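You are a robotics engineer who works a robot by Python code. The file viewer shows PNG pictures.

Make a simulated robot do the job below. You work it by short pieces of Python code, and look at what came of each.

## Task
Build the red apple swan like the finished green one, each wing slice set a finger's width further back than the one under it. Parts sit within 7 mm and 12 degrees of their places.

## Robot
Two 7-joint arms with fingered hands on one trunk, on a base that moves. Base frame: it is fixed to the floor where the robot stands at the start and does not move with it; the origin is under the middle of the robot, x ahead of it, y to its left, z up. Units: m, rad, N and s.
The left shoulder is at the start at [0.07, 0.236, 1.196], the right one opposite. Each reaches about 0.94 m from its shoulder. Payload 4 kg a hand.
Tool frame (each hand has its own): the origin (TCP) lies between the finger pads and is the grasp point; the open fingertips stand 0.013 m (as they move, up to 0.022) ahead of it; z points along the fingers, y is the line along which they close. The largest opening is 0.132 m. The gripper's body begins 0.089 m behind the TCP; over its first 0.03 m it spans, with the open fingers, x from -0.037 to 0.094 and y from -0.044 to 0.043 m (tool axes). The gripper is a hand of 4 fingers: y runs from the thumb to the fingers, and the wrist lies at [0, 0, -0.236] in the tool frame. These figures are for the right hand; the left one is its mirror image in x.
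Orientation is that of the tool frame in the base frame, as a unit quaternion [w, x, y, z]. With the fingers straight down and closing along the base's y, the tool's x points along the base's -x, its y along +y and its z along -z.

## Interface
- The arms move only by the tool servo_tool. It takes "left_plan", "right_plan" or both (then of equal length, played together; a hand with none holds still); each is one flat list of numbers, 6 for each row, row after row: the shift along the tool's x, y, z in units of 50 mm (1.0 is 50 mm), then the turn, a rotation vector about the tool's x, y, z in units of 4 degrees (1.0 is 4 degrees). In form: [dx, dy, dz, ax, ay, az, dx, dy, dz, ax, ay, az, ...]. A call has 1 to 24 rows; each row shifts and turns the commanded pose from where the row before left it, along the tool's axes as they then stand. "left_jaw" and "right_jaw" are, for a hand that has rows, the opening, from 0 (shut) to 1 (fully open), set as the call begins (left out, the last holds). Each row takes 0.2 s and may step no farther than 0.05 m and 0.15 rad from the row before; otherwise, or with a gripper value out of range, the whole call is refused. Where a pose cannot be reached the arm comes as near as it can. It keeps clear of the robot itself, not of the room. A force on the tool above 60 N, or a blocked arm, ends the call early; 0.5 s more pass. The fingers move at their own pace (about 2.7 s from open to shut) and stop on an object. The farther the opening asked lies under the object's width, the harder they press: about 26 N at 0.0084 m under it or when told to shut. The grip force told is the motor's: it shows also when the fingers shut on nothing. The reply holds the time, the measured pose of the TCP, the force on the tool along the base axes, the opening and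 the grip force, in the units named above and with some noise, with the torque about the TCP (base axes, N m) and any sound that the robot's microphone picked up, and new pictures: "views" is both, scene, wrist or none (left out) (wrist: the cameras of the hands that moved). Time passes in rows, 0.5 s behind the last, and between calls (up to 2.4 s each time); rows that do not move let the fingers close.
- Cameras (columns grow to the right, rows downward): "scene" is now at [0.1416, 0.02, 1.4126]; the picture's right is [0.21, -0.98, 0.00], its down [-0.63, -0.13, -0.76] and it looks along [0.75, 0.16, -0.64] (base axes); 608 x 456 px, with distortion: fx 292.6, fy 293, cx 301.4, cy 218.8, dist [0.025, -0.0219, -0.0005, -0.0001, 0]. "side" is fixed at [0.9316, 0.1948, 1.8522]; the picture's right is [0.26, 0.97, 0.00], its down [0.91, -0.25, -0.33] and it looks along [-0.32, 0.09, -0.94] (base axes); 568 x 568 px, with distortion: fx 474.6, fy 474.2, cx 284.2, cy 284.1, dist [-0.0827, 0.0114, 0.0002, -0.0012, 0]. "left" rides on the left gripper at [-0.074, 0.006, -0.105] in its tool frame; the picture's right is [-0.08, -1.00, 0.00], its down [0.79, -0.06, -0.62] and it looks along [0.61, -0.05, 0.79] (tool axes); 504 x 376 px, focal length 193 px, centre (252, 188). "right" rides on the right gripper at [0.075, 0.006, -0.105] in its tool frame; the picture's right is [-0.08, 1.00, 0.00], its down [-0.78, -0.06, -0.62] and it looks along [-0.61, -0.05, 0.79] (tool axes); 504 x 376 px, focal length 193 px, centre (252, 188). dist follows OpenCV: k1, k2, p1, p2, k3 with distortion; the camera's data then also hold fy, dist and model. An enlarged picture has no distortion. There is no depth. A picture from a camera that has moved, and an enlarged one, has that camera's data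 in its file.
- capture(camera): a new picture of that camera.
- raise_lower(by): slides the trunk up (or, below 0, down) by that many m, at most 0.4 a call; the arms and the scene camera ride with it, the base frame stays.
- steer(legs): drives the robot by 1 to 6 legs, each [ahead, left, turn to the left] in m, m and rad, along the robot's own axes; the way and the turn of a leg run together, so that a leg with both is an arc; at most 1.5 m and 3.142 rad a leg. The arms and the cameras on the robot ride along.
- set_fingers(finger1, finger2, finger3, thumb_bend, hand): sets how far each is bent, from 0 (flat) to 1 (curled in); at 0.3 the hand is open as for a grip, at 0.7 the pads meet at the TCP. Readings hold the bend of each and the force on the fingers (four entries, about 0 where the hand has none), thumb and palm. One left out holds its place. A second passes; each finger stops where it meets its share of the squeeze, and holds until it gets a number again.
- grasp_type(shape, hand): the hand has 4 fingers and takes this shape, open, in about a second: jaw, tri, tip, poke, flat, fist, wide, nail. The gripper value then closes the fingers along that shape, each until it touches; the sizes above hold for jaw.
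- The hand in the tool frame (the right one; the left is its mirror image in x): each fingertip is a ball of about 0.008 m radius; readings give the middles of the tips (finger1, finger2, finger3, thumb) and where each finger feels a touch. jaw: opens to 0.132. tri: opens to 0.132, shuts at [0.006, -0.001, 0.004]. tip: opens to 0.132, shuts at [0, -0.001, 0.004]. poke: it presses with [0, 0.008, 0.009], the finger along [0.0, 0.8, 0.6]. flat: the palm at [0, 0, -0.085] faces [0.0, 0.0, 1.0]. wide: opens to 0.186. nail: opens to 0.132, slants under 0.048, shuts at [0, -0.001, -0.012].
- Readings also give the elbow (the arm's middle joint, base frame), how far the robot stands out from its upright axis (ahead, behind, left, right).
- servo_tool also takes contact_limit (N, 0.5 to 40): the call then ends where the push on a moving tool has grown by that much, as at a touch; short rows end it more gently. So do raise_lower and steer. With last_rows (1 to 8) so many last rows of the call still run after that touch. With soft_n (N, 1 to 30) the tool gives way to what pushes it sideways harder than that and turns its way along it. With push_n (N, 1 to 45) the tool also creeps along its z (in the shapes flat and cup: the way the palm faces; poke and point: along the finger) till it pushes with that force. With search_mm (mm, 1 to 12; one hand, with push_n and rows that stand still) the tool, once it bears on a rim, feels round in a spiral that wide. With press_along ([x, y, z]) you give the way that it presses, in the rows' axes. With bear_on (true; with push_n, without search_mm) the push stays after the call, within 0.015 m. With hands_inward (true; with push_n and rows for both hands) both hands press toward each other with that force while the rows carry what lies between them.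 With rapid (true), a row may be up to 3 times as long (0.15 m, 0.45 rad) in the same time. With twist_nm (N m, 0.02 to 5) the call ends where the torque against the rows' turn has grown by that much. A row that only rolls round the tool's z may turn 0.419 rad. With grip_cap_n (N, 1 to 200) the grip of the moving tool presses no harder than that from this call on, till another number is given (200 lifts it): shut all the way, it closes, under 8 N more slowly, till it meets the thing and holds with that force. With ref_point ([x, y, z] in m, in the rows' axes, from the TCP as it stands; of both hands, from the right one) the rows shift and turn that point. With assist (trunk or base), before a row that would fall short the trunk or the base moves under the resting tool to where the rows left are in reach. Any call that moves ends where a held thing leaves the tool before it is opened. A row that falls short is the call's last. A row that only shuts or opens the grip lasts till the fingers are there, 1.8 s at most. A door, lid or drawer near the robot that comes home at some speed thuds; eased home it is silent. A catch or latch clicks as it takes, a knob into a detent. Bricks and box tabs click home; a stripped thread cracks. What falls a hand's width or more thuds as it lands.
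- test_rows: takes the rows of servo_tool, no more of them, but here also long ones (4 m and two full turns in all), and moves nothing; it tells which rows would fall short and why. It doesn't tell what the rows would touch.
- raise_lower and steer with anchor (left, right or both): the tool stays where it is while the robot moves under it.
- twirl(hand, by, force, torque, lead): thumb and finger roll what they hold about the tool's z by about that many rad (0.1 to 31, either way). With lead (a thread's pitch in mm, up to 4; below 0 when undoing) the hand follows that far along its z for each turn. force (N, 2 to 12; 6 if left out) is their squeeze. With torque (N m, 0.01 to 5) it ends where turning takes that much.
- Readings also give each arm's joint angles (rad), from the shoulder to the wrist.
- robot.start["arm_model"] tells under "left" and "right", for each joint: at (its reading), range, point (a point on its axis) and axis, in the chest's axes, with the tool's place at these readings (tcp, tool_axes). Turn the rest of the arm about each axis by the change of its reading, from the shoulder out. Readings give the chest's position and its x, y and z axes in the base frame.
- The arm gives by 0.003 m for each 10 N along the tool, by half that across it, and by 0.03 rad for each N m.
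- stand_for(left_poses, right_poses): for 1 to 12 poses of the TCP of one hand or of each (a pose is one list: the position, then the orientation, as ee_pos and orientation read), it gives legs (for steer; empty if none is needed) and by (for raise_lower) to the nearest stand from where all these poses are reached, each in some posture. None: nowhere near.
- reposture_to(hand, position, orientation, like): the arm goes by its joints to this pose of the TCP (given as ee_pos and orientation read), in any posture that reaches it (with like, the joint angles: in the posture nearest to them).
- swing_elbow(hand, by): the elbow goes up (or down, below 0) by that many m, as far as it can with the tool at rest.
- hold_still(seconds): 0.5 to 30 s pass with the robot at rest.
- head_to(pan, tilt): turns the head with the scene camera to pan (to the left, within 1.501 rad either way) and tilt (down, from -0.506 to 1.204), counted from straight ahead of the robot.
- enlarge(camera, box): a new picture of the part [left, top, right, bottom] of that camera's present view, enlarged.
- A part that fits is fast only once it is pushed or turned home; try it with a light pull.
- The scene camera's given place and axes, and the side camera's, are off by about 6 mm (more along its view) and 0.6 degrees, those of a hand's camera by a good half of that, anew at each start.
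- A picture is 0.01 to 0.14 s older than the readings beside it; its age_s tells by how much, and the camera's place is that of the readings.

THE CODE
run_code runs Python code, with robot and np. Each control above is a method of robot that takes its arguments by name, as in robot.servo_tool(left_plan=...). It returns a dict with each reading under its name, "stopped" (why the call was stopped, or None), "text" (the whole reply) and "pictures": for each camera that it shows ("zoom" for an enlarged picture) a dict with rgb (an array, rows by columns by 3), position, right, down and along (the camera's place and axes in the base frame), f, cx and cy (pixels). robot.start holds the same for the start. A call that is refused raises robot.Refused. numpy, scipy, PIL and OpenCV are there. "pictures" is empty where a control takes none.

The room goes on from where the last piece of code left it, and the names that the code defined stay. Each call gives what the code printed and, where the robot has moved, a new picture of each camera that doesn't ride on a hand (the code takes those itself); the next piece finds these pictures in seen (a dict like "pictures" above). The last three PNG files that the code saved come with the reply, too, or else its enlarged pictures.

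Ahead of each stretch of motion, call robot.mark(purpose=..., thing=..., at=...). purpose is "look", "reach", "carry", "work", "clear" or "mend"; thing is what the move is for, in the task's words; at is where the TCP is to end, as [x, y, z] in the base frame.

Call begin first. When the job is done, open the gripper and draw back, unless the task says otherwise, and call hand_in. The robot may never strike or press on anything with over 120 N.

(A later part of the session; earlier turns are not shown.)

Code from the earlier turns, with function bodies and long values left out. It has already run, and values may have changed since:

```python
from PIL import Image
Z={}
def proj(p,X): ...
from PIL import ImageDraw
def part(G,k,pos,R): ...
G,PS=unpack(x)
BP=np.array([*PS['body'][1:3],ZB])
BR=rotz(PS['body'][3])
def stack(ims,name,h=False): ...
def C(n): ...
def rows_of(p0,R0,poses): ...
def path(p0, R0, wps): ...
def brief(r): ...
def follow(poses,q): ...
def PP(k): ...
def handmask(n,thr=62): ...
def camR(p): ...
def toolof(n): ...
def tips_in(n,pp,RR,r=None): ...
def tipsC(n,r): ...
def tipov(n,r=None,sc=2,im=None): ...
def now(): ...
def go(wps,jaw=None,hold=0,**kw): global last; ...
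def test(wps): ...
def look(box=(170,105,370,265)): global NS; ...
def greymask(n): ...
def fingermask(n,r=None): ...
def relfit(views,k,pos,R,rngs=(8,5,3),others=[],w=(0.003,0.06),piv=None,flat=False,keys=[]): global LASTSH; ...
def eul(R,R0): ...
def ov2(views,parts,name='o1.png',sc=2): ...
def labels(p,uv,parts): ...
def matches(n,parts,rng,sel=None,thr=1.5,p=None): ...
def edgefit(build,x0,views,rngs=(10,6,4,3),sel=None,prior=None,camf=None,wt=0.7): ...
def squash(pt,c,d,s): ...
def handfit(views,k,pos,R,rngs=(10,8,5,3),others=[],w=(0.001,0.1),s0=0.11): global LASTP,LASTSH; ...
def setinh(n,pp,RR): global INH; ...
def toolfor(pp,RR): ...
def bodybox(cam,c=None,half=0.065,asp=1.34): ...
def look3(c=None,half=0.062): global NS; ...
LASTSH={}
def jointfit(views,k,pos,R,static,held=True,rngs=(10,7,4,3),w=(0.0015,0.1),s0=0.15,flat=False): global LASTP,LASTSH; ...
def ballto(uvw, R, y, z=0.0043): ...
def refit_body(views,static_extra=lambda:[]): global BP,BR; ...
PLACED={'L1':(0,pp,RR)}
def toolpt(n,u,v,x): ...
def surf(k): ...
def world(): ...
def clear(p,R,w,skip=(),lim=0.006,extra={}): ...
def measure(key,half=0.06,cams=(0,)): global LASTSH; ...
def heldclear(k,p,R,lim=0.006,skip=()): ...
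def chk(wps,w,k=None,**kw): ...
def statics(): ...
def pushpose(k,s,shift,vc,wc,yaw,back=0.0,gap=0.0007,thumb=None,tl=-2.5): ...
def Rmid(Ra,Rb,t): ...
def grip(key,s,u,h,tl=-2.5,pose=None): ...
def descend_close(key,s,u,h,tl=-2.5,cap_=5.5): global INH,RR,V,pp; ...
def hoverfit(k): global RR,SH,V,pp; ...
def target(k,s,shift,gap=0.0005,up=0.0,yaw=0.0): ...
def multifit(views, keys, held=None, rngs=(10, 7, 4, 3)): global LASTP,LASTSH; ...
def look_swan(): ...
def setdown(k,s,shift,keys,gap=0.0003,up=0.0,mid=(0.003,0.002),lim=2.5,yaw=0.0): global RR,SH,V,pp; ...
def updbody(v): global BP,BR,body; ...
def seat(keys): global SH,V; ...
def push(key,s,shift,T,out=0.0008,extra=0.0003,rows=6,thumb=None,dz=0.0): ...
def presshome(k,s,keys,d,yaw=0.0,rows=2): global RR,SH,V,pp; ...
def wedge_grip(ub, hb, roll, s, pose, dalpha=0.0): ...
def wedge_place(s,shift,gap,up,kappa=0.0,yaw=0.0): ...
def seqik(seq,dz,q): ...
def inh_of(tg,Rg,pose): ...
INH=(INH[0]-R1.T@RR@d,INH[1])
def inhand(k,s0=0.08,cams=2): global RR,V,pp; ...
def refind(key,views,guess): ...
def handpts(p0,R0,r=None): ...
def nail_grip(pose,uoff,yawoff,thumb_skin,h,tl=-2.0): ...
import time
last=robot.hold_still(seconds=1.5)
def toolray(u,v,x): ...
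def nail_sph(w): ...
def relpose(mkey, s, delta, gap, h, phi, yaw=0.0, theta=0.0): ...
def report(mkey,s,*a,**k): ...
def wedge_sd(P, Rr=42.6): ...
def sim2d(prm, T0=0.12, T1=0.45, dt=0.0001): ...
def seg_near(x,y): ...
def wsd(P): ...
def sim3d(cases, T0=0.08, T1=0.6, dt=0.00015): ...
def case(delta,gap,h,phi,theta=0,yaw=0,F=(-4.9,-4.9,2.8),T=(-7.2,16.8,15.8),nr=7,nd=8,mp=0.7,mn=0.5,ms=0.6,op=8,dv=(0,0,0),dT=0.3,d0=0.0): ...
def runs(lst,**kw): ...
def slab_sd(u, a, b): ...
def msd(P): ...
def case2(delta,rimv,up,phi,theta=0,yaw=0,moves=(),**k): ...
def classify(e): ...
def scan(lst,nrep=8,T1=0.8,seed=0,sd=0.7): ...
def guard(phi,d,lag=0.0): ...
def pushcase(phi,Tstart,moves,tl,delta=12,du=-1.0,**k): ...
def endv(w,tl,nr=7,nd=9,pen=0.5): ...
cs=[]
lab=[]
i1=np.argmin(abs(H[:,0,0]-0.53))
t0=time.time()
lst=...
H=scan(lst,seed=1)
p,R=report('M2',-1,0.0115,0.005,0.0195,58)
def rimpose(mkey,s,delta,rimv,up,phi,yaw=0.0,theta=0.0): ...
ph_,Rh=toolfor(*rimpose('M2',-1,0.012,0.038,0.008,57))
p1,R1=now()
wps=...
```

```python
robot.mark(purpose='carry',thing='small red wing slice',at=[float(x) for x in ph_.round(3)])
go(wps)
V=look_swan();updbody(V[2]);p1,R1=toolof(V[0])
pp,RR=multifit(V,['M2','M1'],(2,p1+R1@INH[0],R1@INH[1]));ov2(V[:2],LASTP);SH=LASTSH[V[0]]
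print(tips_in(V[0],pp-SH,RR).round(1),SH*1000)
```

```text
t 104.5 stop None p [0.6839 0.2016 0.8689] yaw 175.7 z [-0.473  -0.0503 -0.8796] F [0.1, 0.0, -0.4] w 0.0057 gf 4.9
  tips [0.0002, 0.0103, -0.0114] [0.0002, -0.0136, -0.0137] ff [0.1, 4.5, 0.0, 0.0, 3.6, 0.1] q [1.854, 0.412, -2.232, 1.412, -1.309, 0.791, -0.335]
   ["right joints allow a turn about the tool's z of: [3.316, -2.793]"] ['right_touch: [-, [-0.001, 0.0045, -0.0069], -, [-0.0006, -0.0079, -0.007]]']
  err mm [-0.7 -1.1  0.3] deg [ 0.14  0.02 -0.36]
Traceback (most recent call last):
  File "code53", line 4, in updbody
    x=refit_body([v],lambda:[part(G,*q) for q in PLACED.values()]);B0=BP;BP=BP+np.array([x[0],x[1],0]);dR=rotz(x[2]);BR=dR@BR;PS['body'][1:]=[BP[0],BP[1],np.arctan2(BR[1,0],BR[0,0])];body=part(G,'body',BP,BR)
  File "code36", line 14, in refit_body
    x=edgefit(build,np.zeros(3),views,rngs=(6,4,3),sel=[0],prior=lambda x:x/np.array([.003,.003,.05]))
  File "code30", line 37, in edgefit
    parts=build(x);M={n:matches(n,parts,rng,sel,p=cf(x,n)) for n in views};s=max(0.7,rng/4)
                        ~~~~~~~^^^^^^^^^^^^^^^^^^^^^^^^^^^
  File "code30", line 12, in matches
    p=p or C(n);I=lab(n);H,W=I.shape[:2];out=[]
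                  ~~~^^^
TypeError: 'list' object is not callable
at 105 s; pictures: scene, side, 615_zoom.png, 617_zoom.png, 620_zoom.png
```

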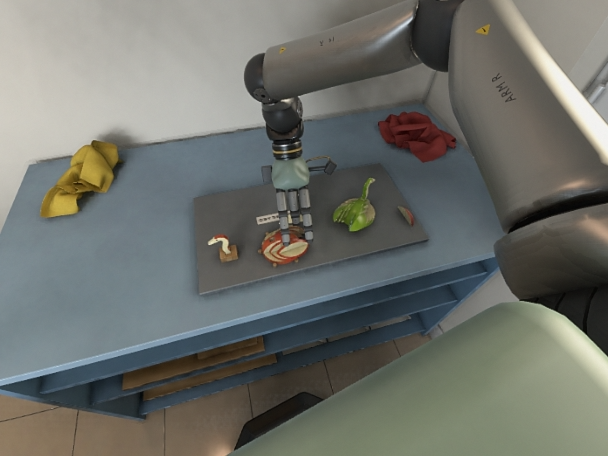

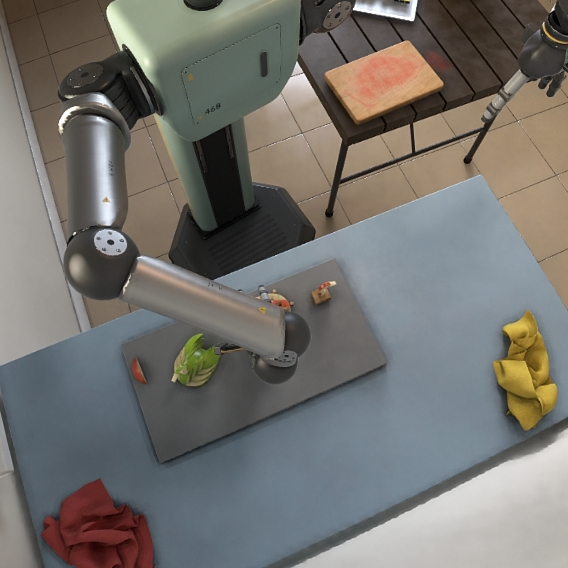

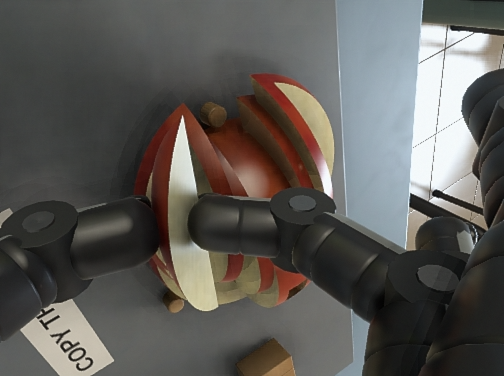

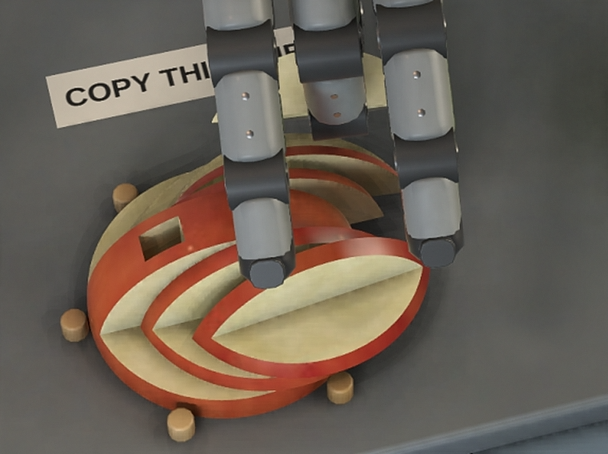

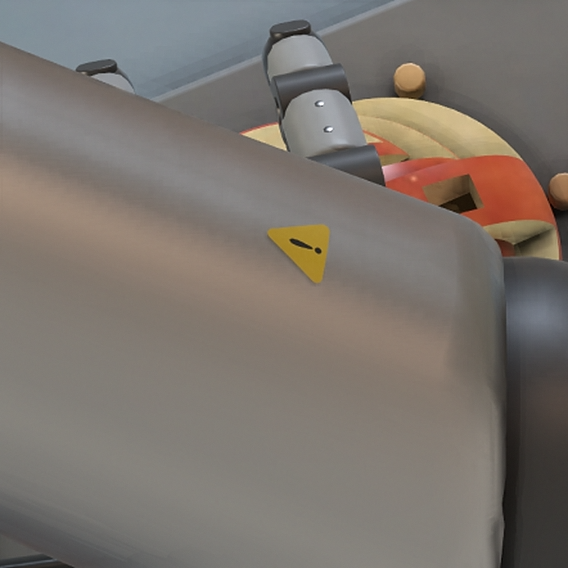

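```python
import linecache,ast
defs={}
for i in range(1,200):
    L=linecache.getlines(f'code{i}')
    if not L: continue
    try: tr=ast.parse(''.join(L))
    except: continue
    for nd in tr.body:
        if isinstance(nd,ast.FunctionDef): defs[nd.name]=(i,ast.get_source_segment(''.join(L),nd))
bad=[k for k in defs if not callable(globals().get(k))];print(bad)
for k in bad: print(defs[k])
```

```text
['Rq', 'lab']
(7, 'def Rq(R):\n    q=Rot.from_matrix(R).as_quat(); return [q[3],q[0],q[1],q[2]]')
(10, "def lab(n):\n    if n not in _ED:\n        L=cv2.cvtColor(Z[n]['rgb'],cv2.COLOR_RGB2LAB).astype(float)\n        _ED[n]=np.stack([gaussian_filter(L[...,i],1.0)*w for i,w in enumerate([0.6,1.5,1.0])],-1)\n    return _ED[n]")
at 105 s; pictures: none, as the robot has not moved
```

```python
for k in bad: exec(defs[k][1])
V=V[:2];p1,R1=toolof(V[0])
PL_bak=dict(PLACED)
pp,RR=multifit(V,['M2','M1'],(2,p1+R1@INH[0],R1@INH[1]));ov2(V[:2],LASTP);SH=LASTSH[V[0]]
print(tips_in(V[0],pp-SH,RR).round(1),SH*1000,LASTSH[V[1]]*1000)
def relrep(mkey,s,pp,RR):
    k,a,b=PLACED[mkey];q=(pp-a)@b*1000;Rr=b.T@RR;phi=np.degrees(np.arctan2(-Rr[2,1],Rr[2,2]));rim=(pp+RR@[0,0.01946,0]-a)@b*1000
    print('  rel',mkey,'delta %.1f gap %.1f h %.1f roll %.1f pitch %.1f yaw %.1f rim v %.1f up %.1f'%(-s*q[0],q[1]-5,q[2]-5,phi,-s*np.degrees(np.arcsin(Rr[2,0])),s*np.degrees(np.arctan2(Rr[1,0],Rr[0,0])),rim[1]+14,rim[2]-5))
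relrep('M2',-1,pp,RR)
```

```text
n 585 median px 0.14 inl 0.99
   M2 [-24.4 -17.   14. ] turn [ 0.   0.  -6.8]
   M1 [-22.5  16.7  14. ] turn [0.  0.  5.9]
   held [-38.5 -27.9  43.9] turn [-57.3   4.4  -5.8]
[[ 4.5 -5.1  2.9]
 [ 6.9 14.5 16.6]] [-0.0624  0.7102  0.3859] [ 0.6498 -0.7181  0.8563]
  rel M2 delta 12.8 gap 7.6 h 24.9 roll 57.5 pitch -1.1 yaw 0.1 rim v 37.0 up 8.5
at 105 s; pictures: o1.png
```

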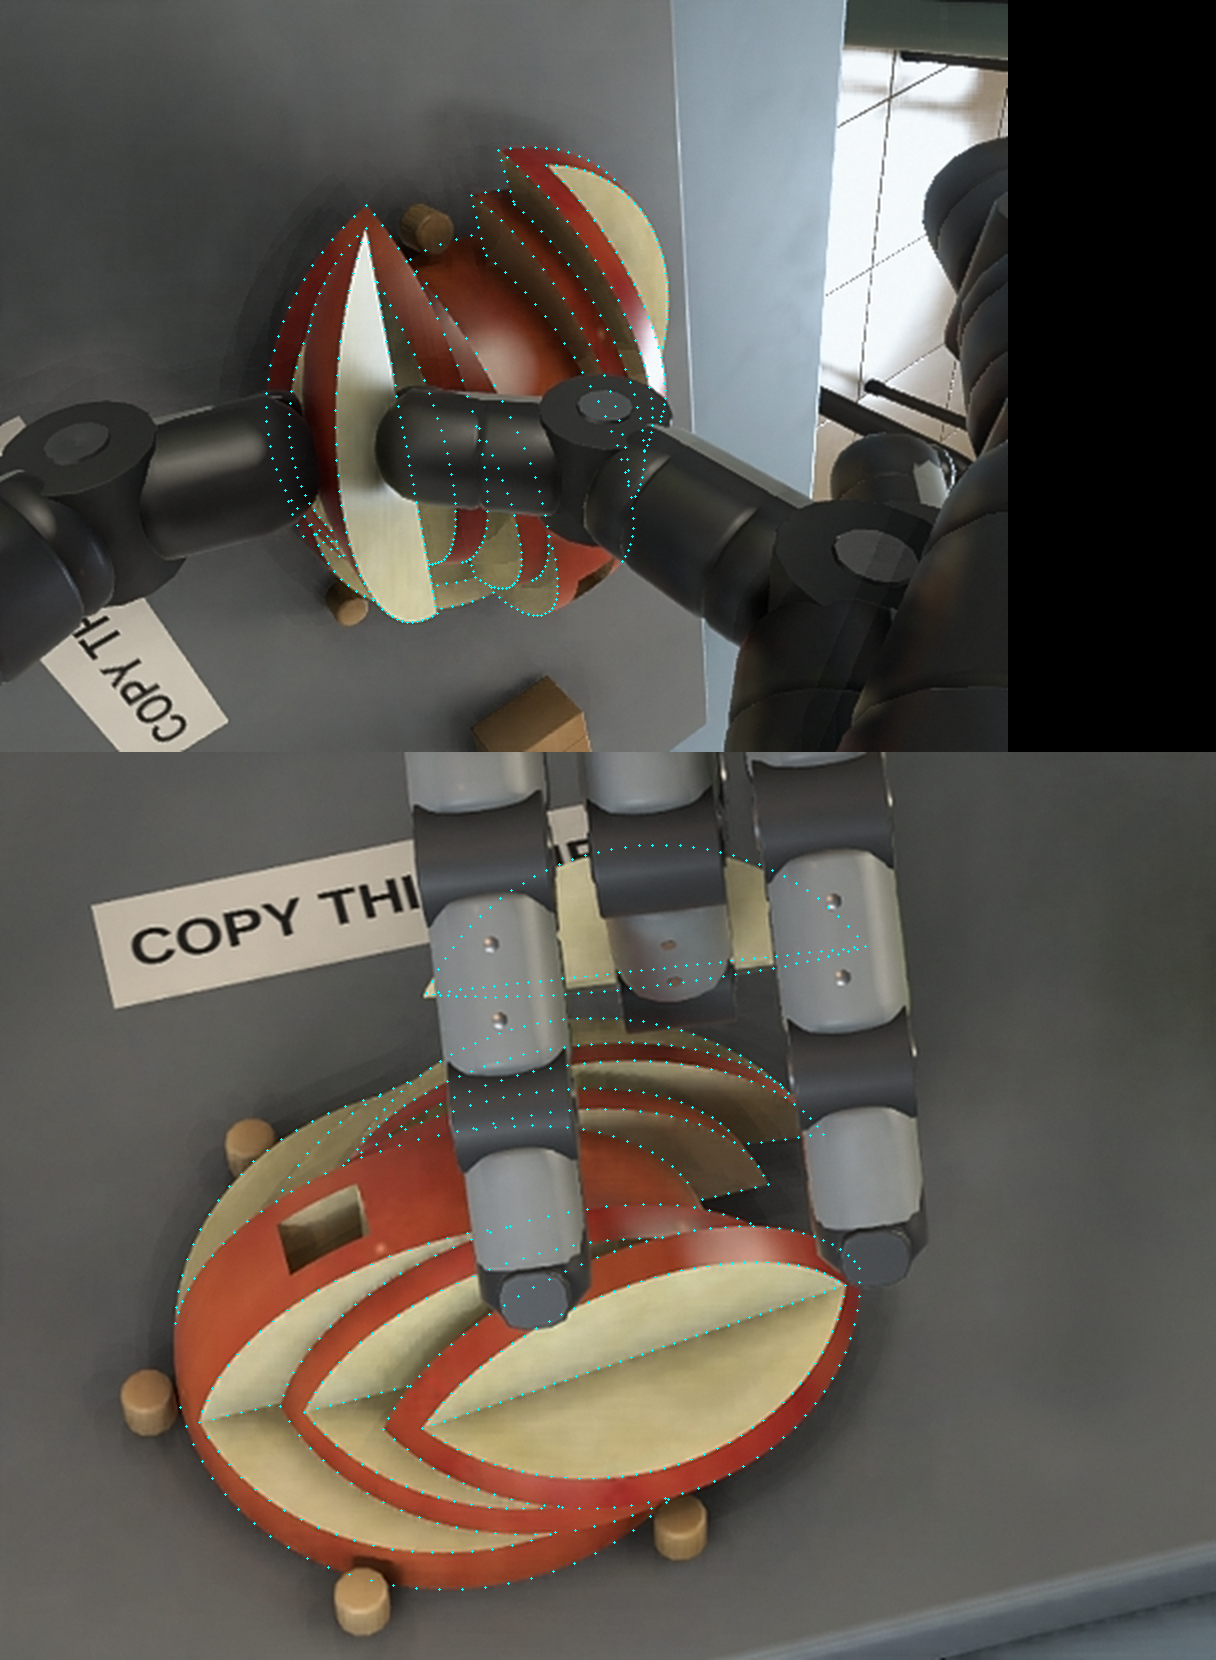

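```python
p0,R0=toolof(V[0]);Fb=p0+SH+R0@np.array(last['right_fingertips'][1])
uv=proj(C(V[1]),Fb[None]-LASTSH[V[1]])[0];print(uv)
im=Image.fromarray((np.clip((Z[V[1]]['rgb']/255.)**0.7*1.15,0,1)*255).astype('uint8'));sc=7;box=[int(uv[0]-70),int(uv[1]-50),int(uv[0]+70),int(uv[1]+70)]
im=im.crop(box).resize((140*sc,120*sc),Image.LANCZOS);dr=ImageDraw.Draw(im)
for x in(-.007,-.004,0,.004,.007):
    for (y,z),col in zip(((0.004,0.007),(0,0.009),(-0.0055,0.0088)),('blue','yellow','red')):
        q=(proj(C(V[1]),(Fb+R0@[x,y,z]-LASTSH[V[1]])[None])[0]-box[:2])*sc;dr.ellipse([q[0]-3,q[1]-3,q[0]+3,q[1]+3],fill=col)
im.save('nail2.png')
Image.fromarray((np.clip((Z[V[0]]['rgb']/255.)**0.6*1.2,0,1)*255).astype('uint8')).crop((110,130,310,290)).resize((1200,960),Image.LANCZOS).save('nail3.png')
```

```text
[338.9859  98.0956]
at 105 s; pictures: nail2.png, nail3.png
```

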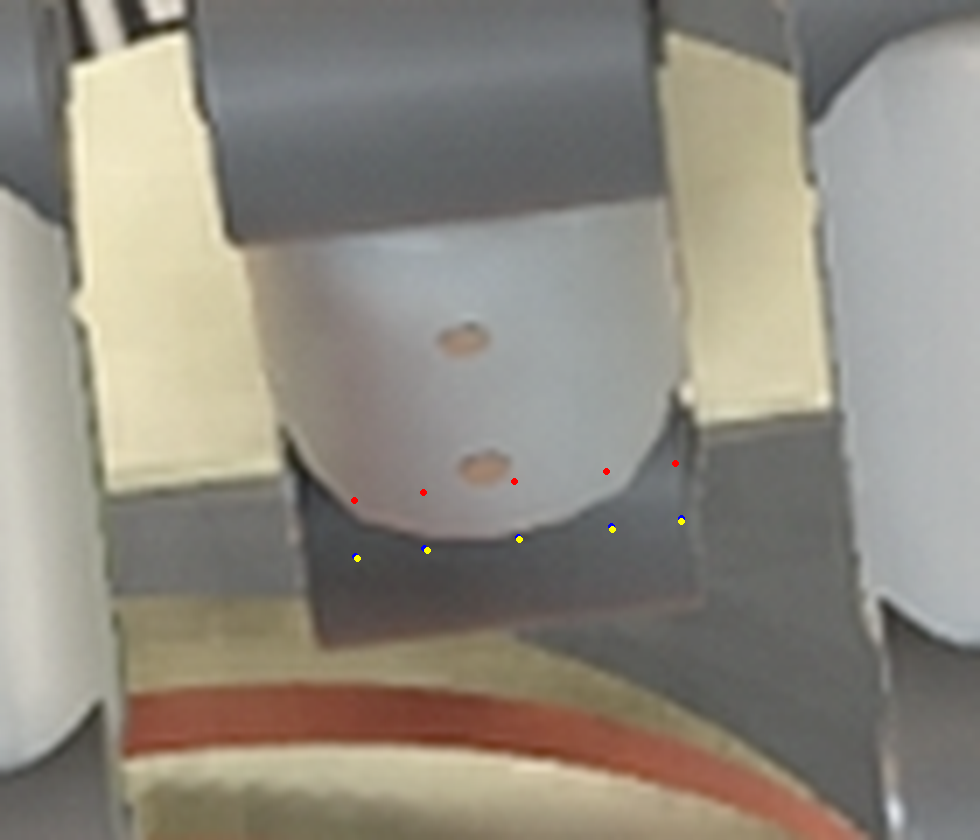

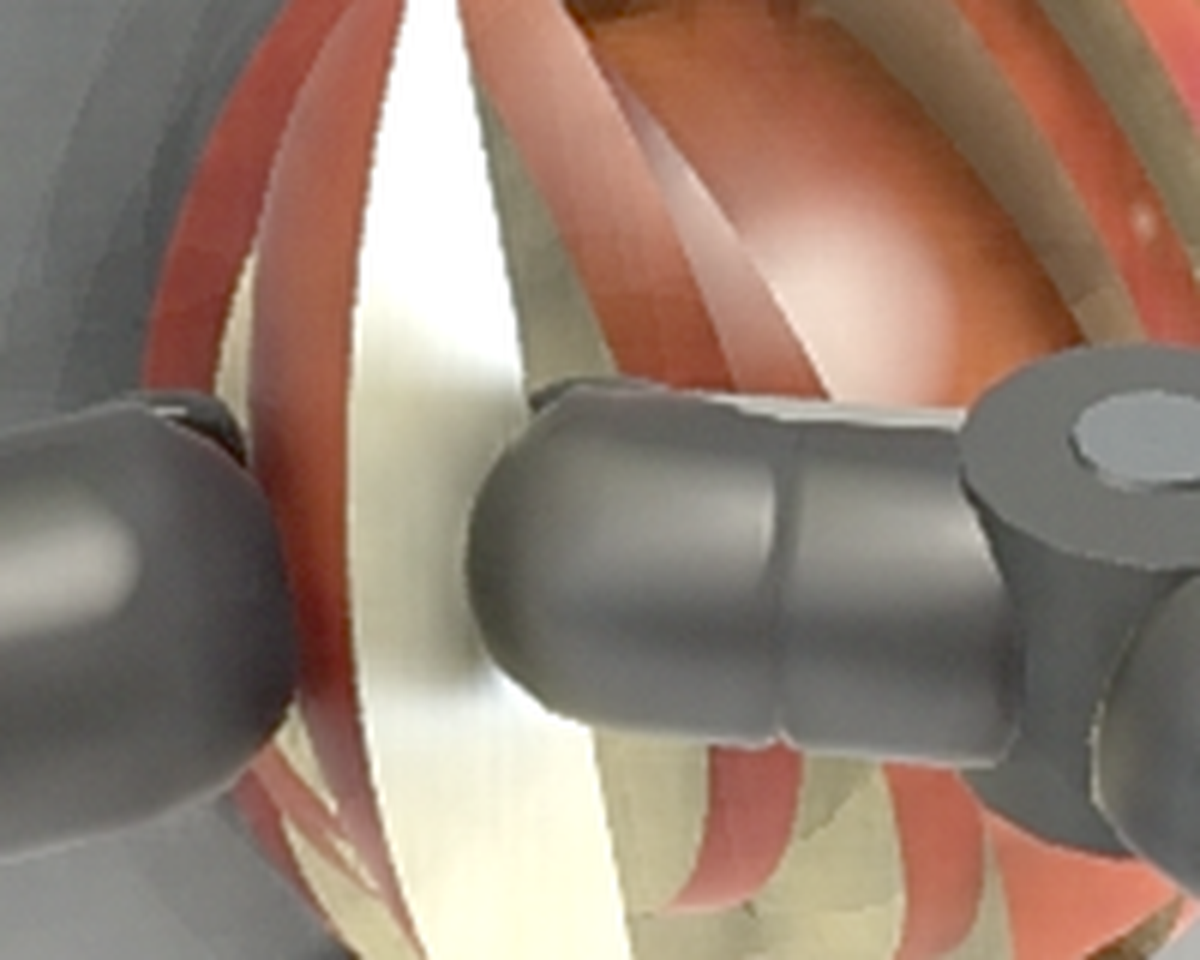

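```python
setinh(V[0],pp-SH,RR)
pf,Rf=report('M2',-1,0.0115,0.0055,0.0197,57.5)
pf,Rf=toolfor(*rimpose('M2',-1,0.0115,0.035,0.0033,57.5));pf=pf-SH
def placefit(mkey,s,keys):
    global V,pp,RR,SH
    V=look_swan()[:2];p1,R1=toolof(V[0])
    pp,RR=multifit(V,keys,(2,p1+SH+R1@INH[0],R1@INH[1]));ov2(V[:2],LASTP);SH=LASTSH[V[0]];setinh(V[0],pp-SH,RR)
    print('  tips',tips_in(V[0],pp-SH,RR).round(1).tolist(),'SH',(SH*1000).round(1));relrep(mkey,s,pp,RR);print('  ',clear(p1+SH,R1,0.007))
robot.mark(purpose='carry',thing='small red wing slice',at=[float(x) for x in pf.round(3)])
go([(pf,Rf,3)])
placefit('M2',-1,['M2'])
```

```text
(0.0115, 0.0055, 0.0197, 57.5) {} tilt 27.9 
   shut {'M2': ('fnail', np.float64(0.7))} 
   open {'M2': ('fnail', np.float64(-0.0))} 
   held {'M2': np.float64(3.4)}
t 105.5 stop None p [0.6831 0.2013 0.8648] yaw 175.2 z [-0.4787 -0.0686 -0.8753] F [0.6, 0.7, 0.5] w 0.0057 gf 5.1
  tips [0.0002, 0.0103, -0.0114] [0.0002, -0.0136, -0.0137] ff [0.0, 4.5, 0.0, 0.0, 3.7, 0.0] q [1.841, 0.389, -2.239, 1.393, -1.316, 0.794, -0.333]
   ["right joints allow a turn about the tool's z of: [3.316, -2.793]"] ['right_touch: [-, [-0.0005, 0.0043, -0.0069], -, [-0.0011, -0.0086, -0.0072]]']
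  err mm [-0.4  0.5 -0.3] deg [-0.18  0.25 -0.12]
  n 534 median px 0.15 inl 0.99
   M2 [-24.4 -17.   14. ] turn [ 0.   0.  -6.9]
   held [-36.4 -26.6  38.2] turn [-58.    2.7  -6.5]
  tips [[4.4, -5.2, 3.1], [6.8, 14.4, 16.9]] SH [0.9 1.1 0.4]
  rel M2 delta 10.8 gap 6.0 h 19.2 roll 58.0 pitch 0.8 yaw -0.2 rim v 35.3 up 2.7
   {'M2': ('fnail', np.float64(1.4))}
at 106 s; pictures: scene, side, o1.png
```

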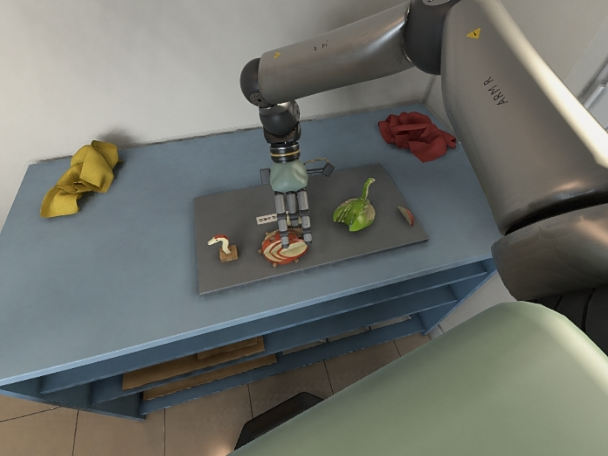

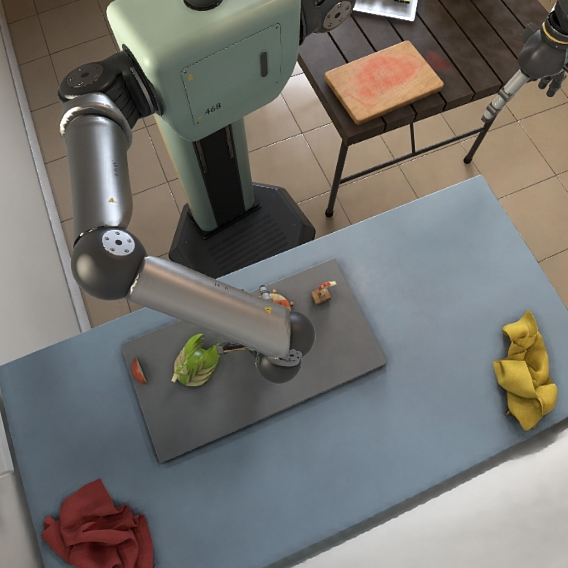

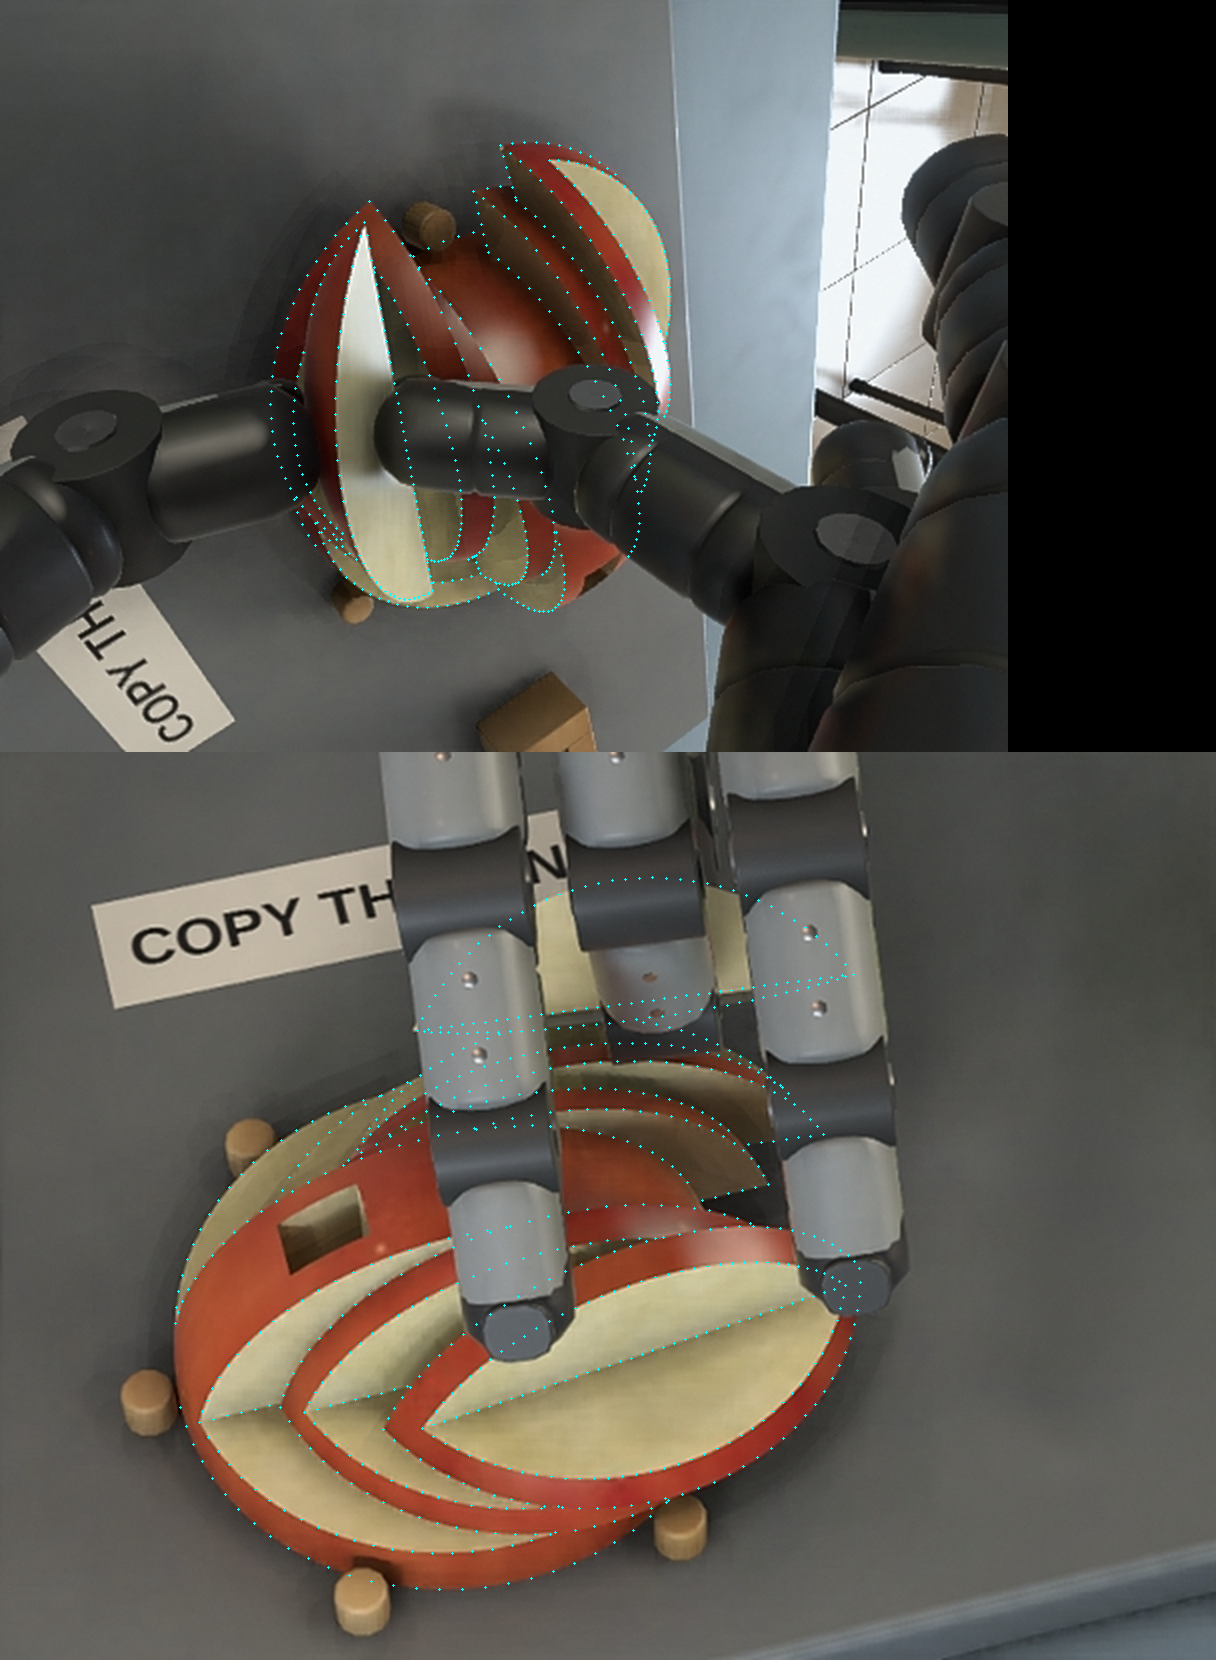

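```python
pp_h,RR_h=pp.copy(),RR.copy()
go([],jaw=0.018/0.132,hold=2)
V=look_swan()[:2];LASTSH={}
ov2(V,[part(G,2,pp,RR)]+statics())
stack([Image.fromarray(Z[v]['rgb']).resize((Z[v]['rgb'].shape[1]*2,Z[v]['rgb'].shape[0]*2),Image.LANCZOS) for v in V],'o2.png')
```

```text
t 107.4 stop None p [0.6831 0.2013 0.8648] yaw 175.2 z [-0.4787 -0.0686 -0.8753] F [-0.5, -0.7, 0.7] w 0.017 gf 0.1
  tips [0.0, 0.017, -0.0096] [0.0004, -0.0185, -0.0131] ff [0.1, 0.0, 0.1, 0.0, 0.1, 0.1] q [1.841, 0.389, -2.239, 1.395, -1.314, 0.794, -0.333]
   ["right joints allow a turn about the tool's z of: [3.316, -2.793]"] []
at 107 s; pictures: scene, side, o1.png, o2.png
```

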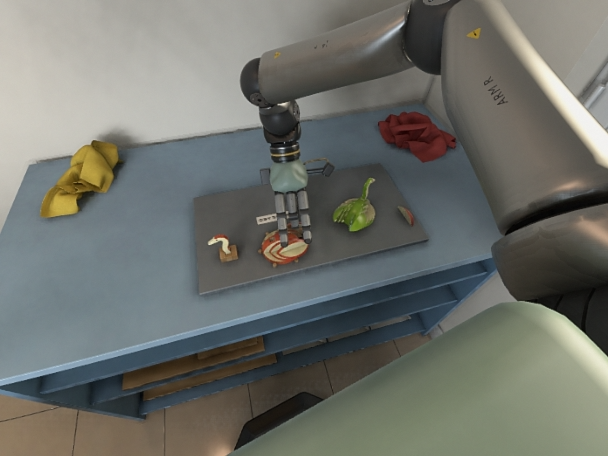

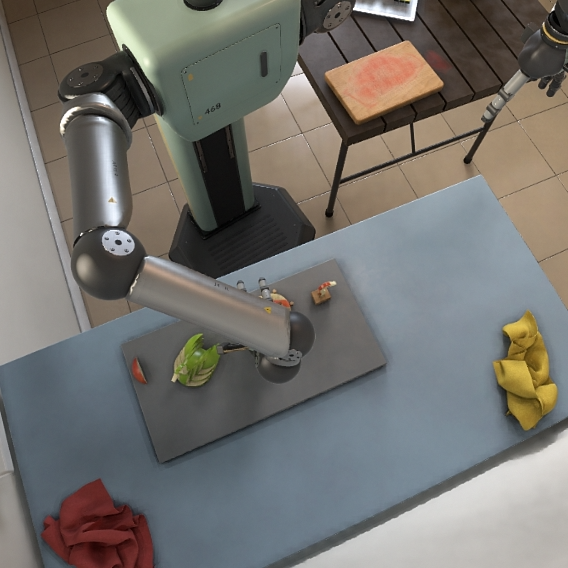

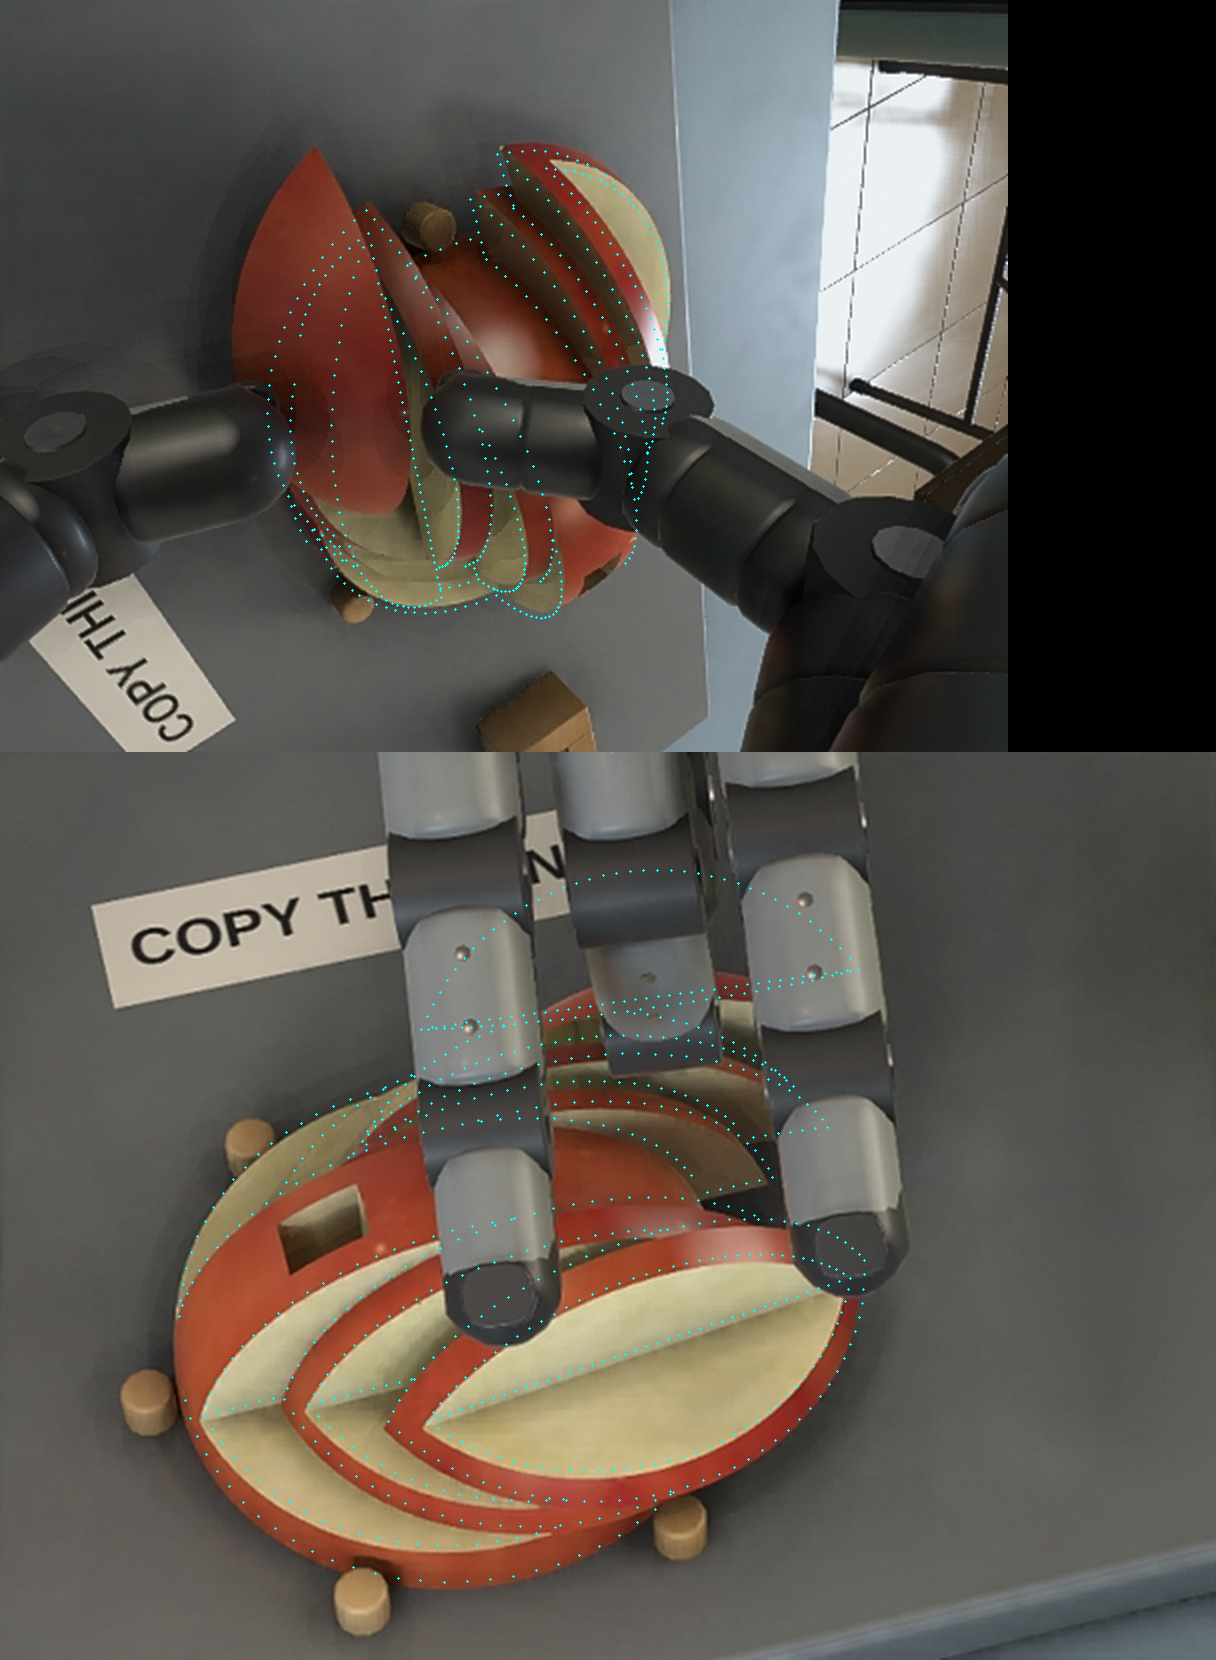

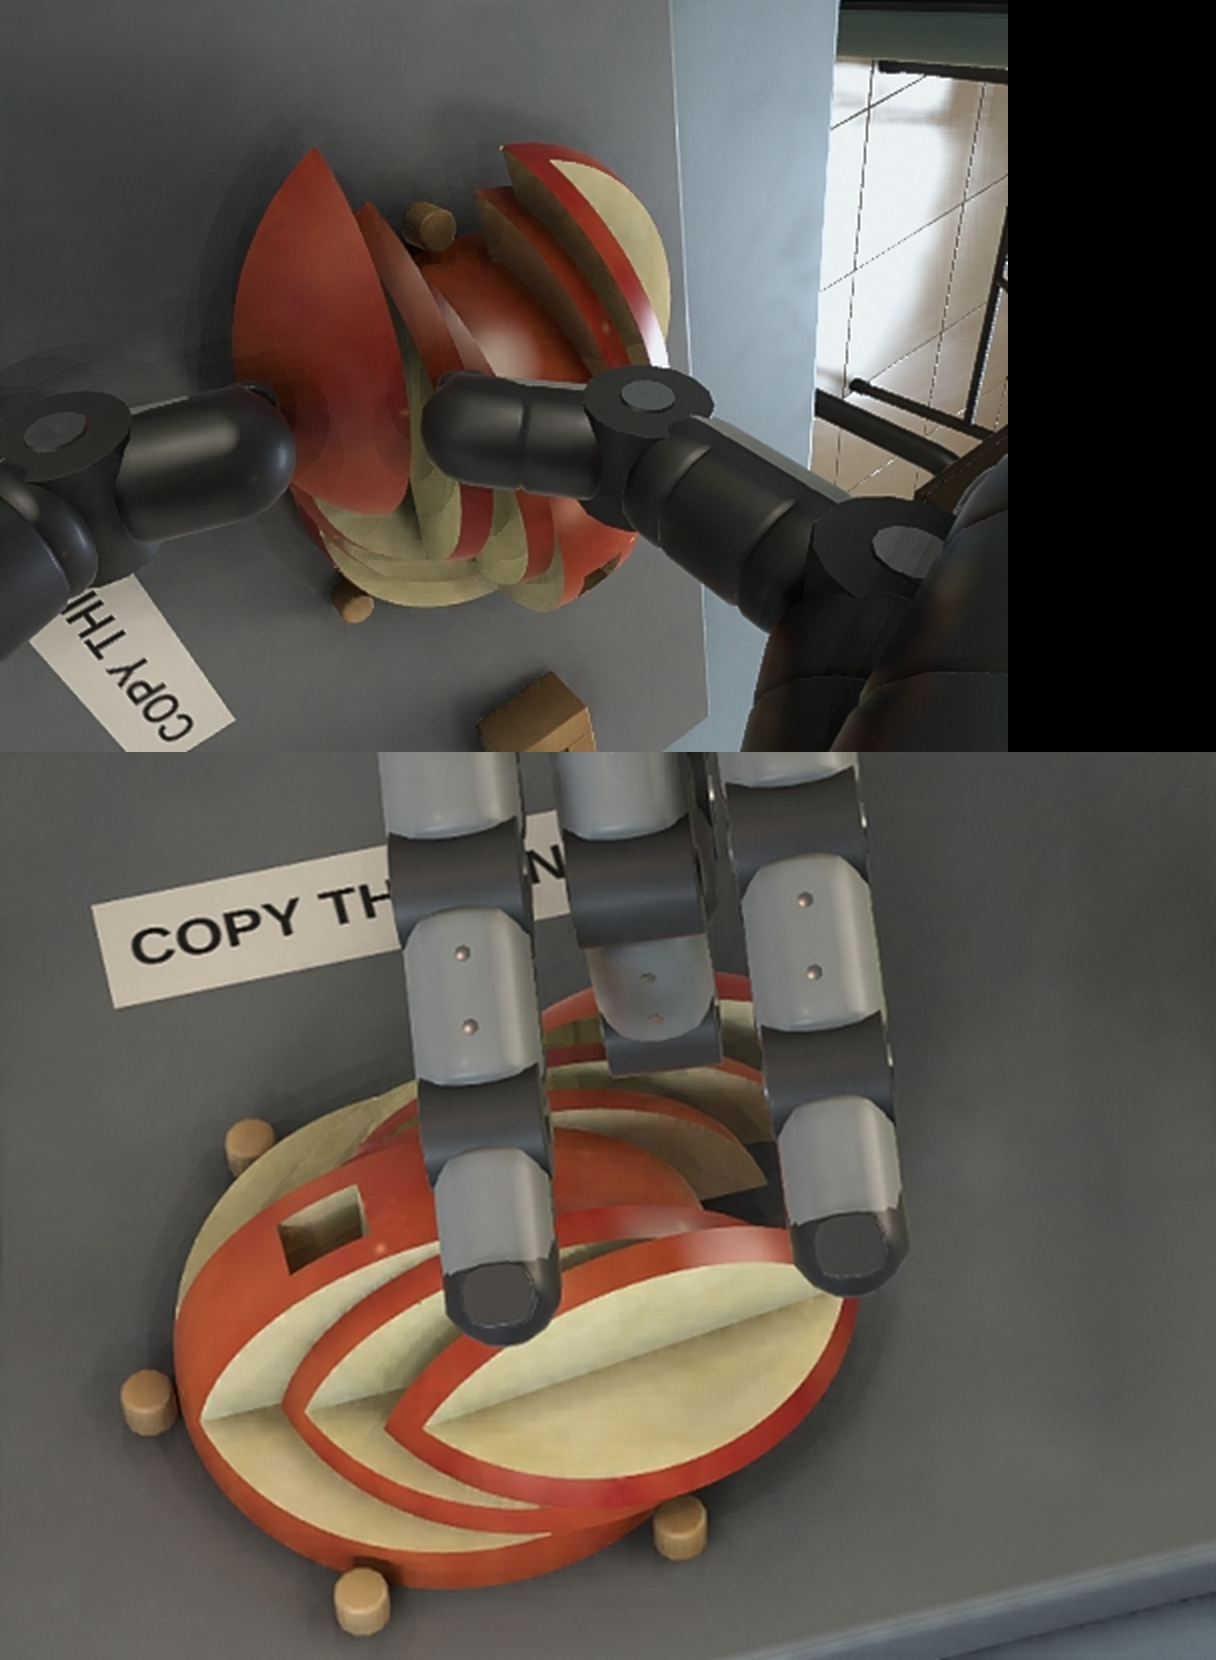

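```python
PLACED['S2']=(2,*relpose('M2',-1,0.014,0.003,0,0))
multifit(V,['S2','M2','L2'],rngs=(14,10,7,4,3));ov2(V,LASTP);SH=LASTSH[V[0]]
relrep('M2',-1,*PLACED['S2'][1:])
print('tips',((tipsC(V[0],last)[[1,3]]+SH-BP)@BR*1000).round(1).tolist())
s2=PLACED.pop('S2');a,b=jointfit(V,2,s2[1],s2[2],statics(),held=False);PLACED['S2']=s2
p1,R1=toolof(V[0]);print(clear(p1+SH,R1,0.017,lim=0.01))
```

```text
n 543 median px 0.14 inl 0.99
   S2 [-42.4 -25.9  19. ] turn [  0.    0.  -10.6]
   M2 [-24.5 -17.1  14. ] turn [ 0.   0.  -6.9]
   L2 [-11.4  -9.    9.1] turn [ 0.  -0.1 -0.2]
  rel M2 delta 16.7 gap 5.9 h 0.0 roll -0.0 pitch 0.0 yaw 3.8 rim v 44.3 up 0.0
tips [[-39.1, -19.5, 45.9], [-47.0, -51.5, 32.3]]
  n 542 median px 0.14 inl 0.99
  squeeze 0.15 views [ 0.9  1.1  0.3  0.7 -0.8  0.9] 
  in body frame [-42.4 -25.9  19. ] turn [ -0.2  -0.1 -10.6]
{'L2': ('fnail', np.float64(5.8)), 'M2': ('fnail', np.float64(-0.3)), 'S2': ('tnail', np.float64(0.4))}
at 107 s; pictures: o1.png
```

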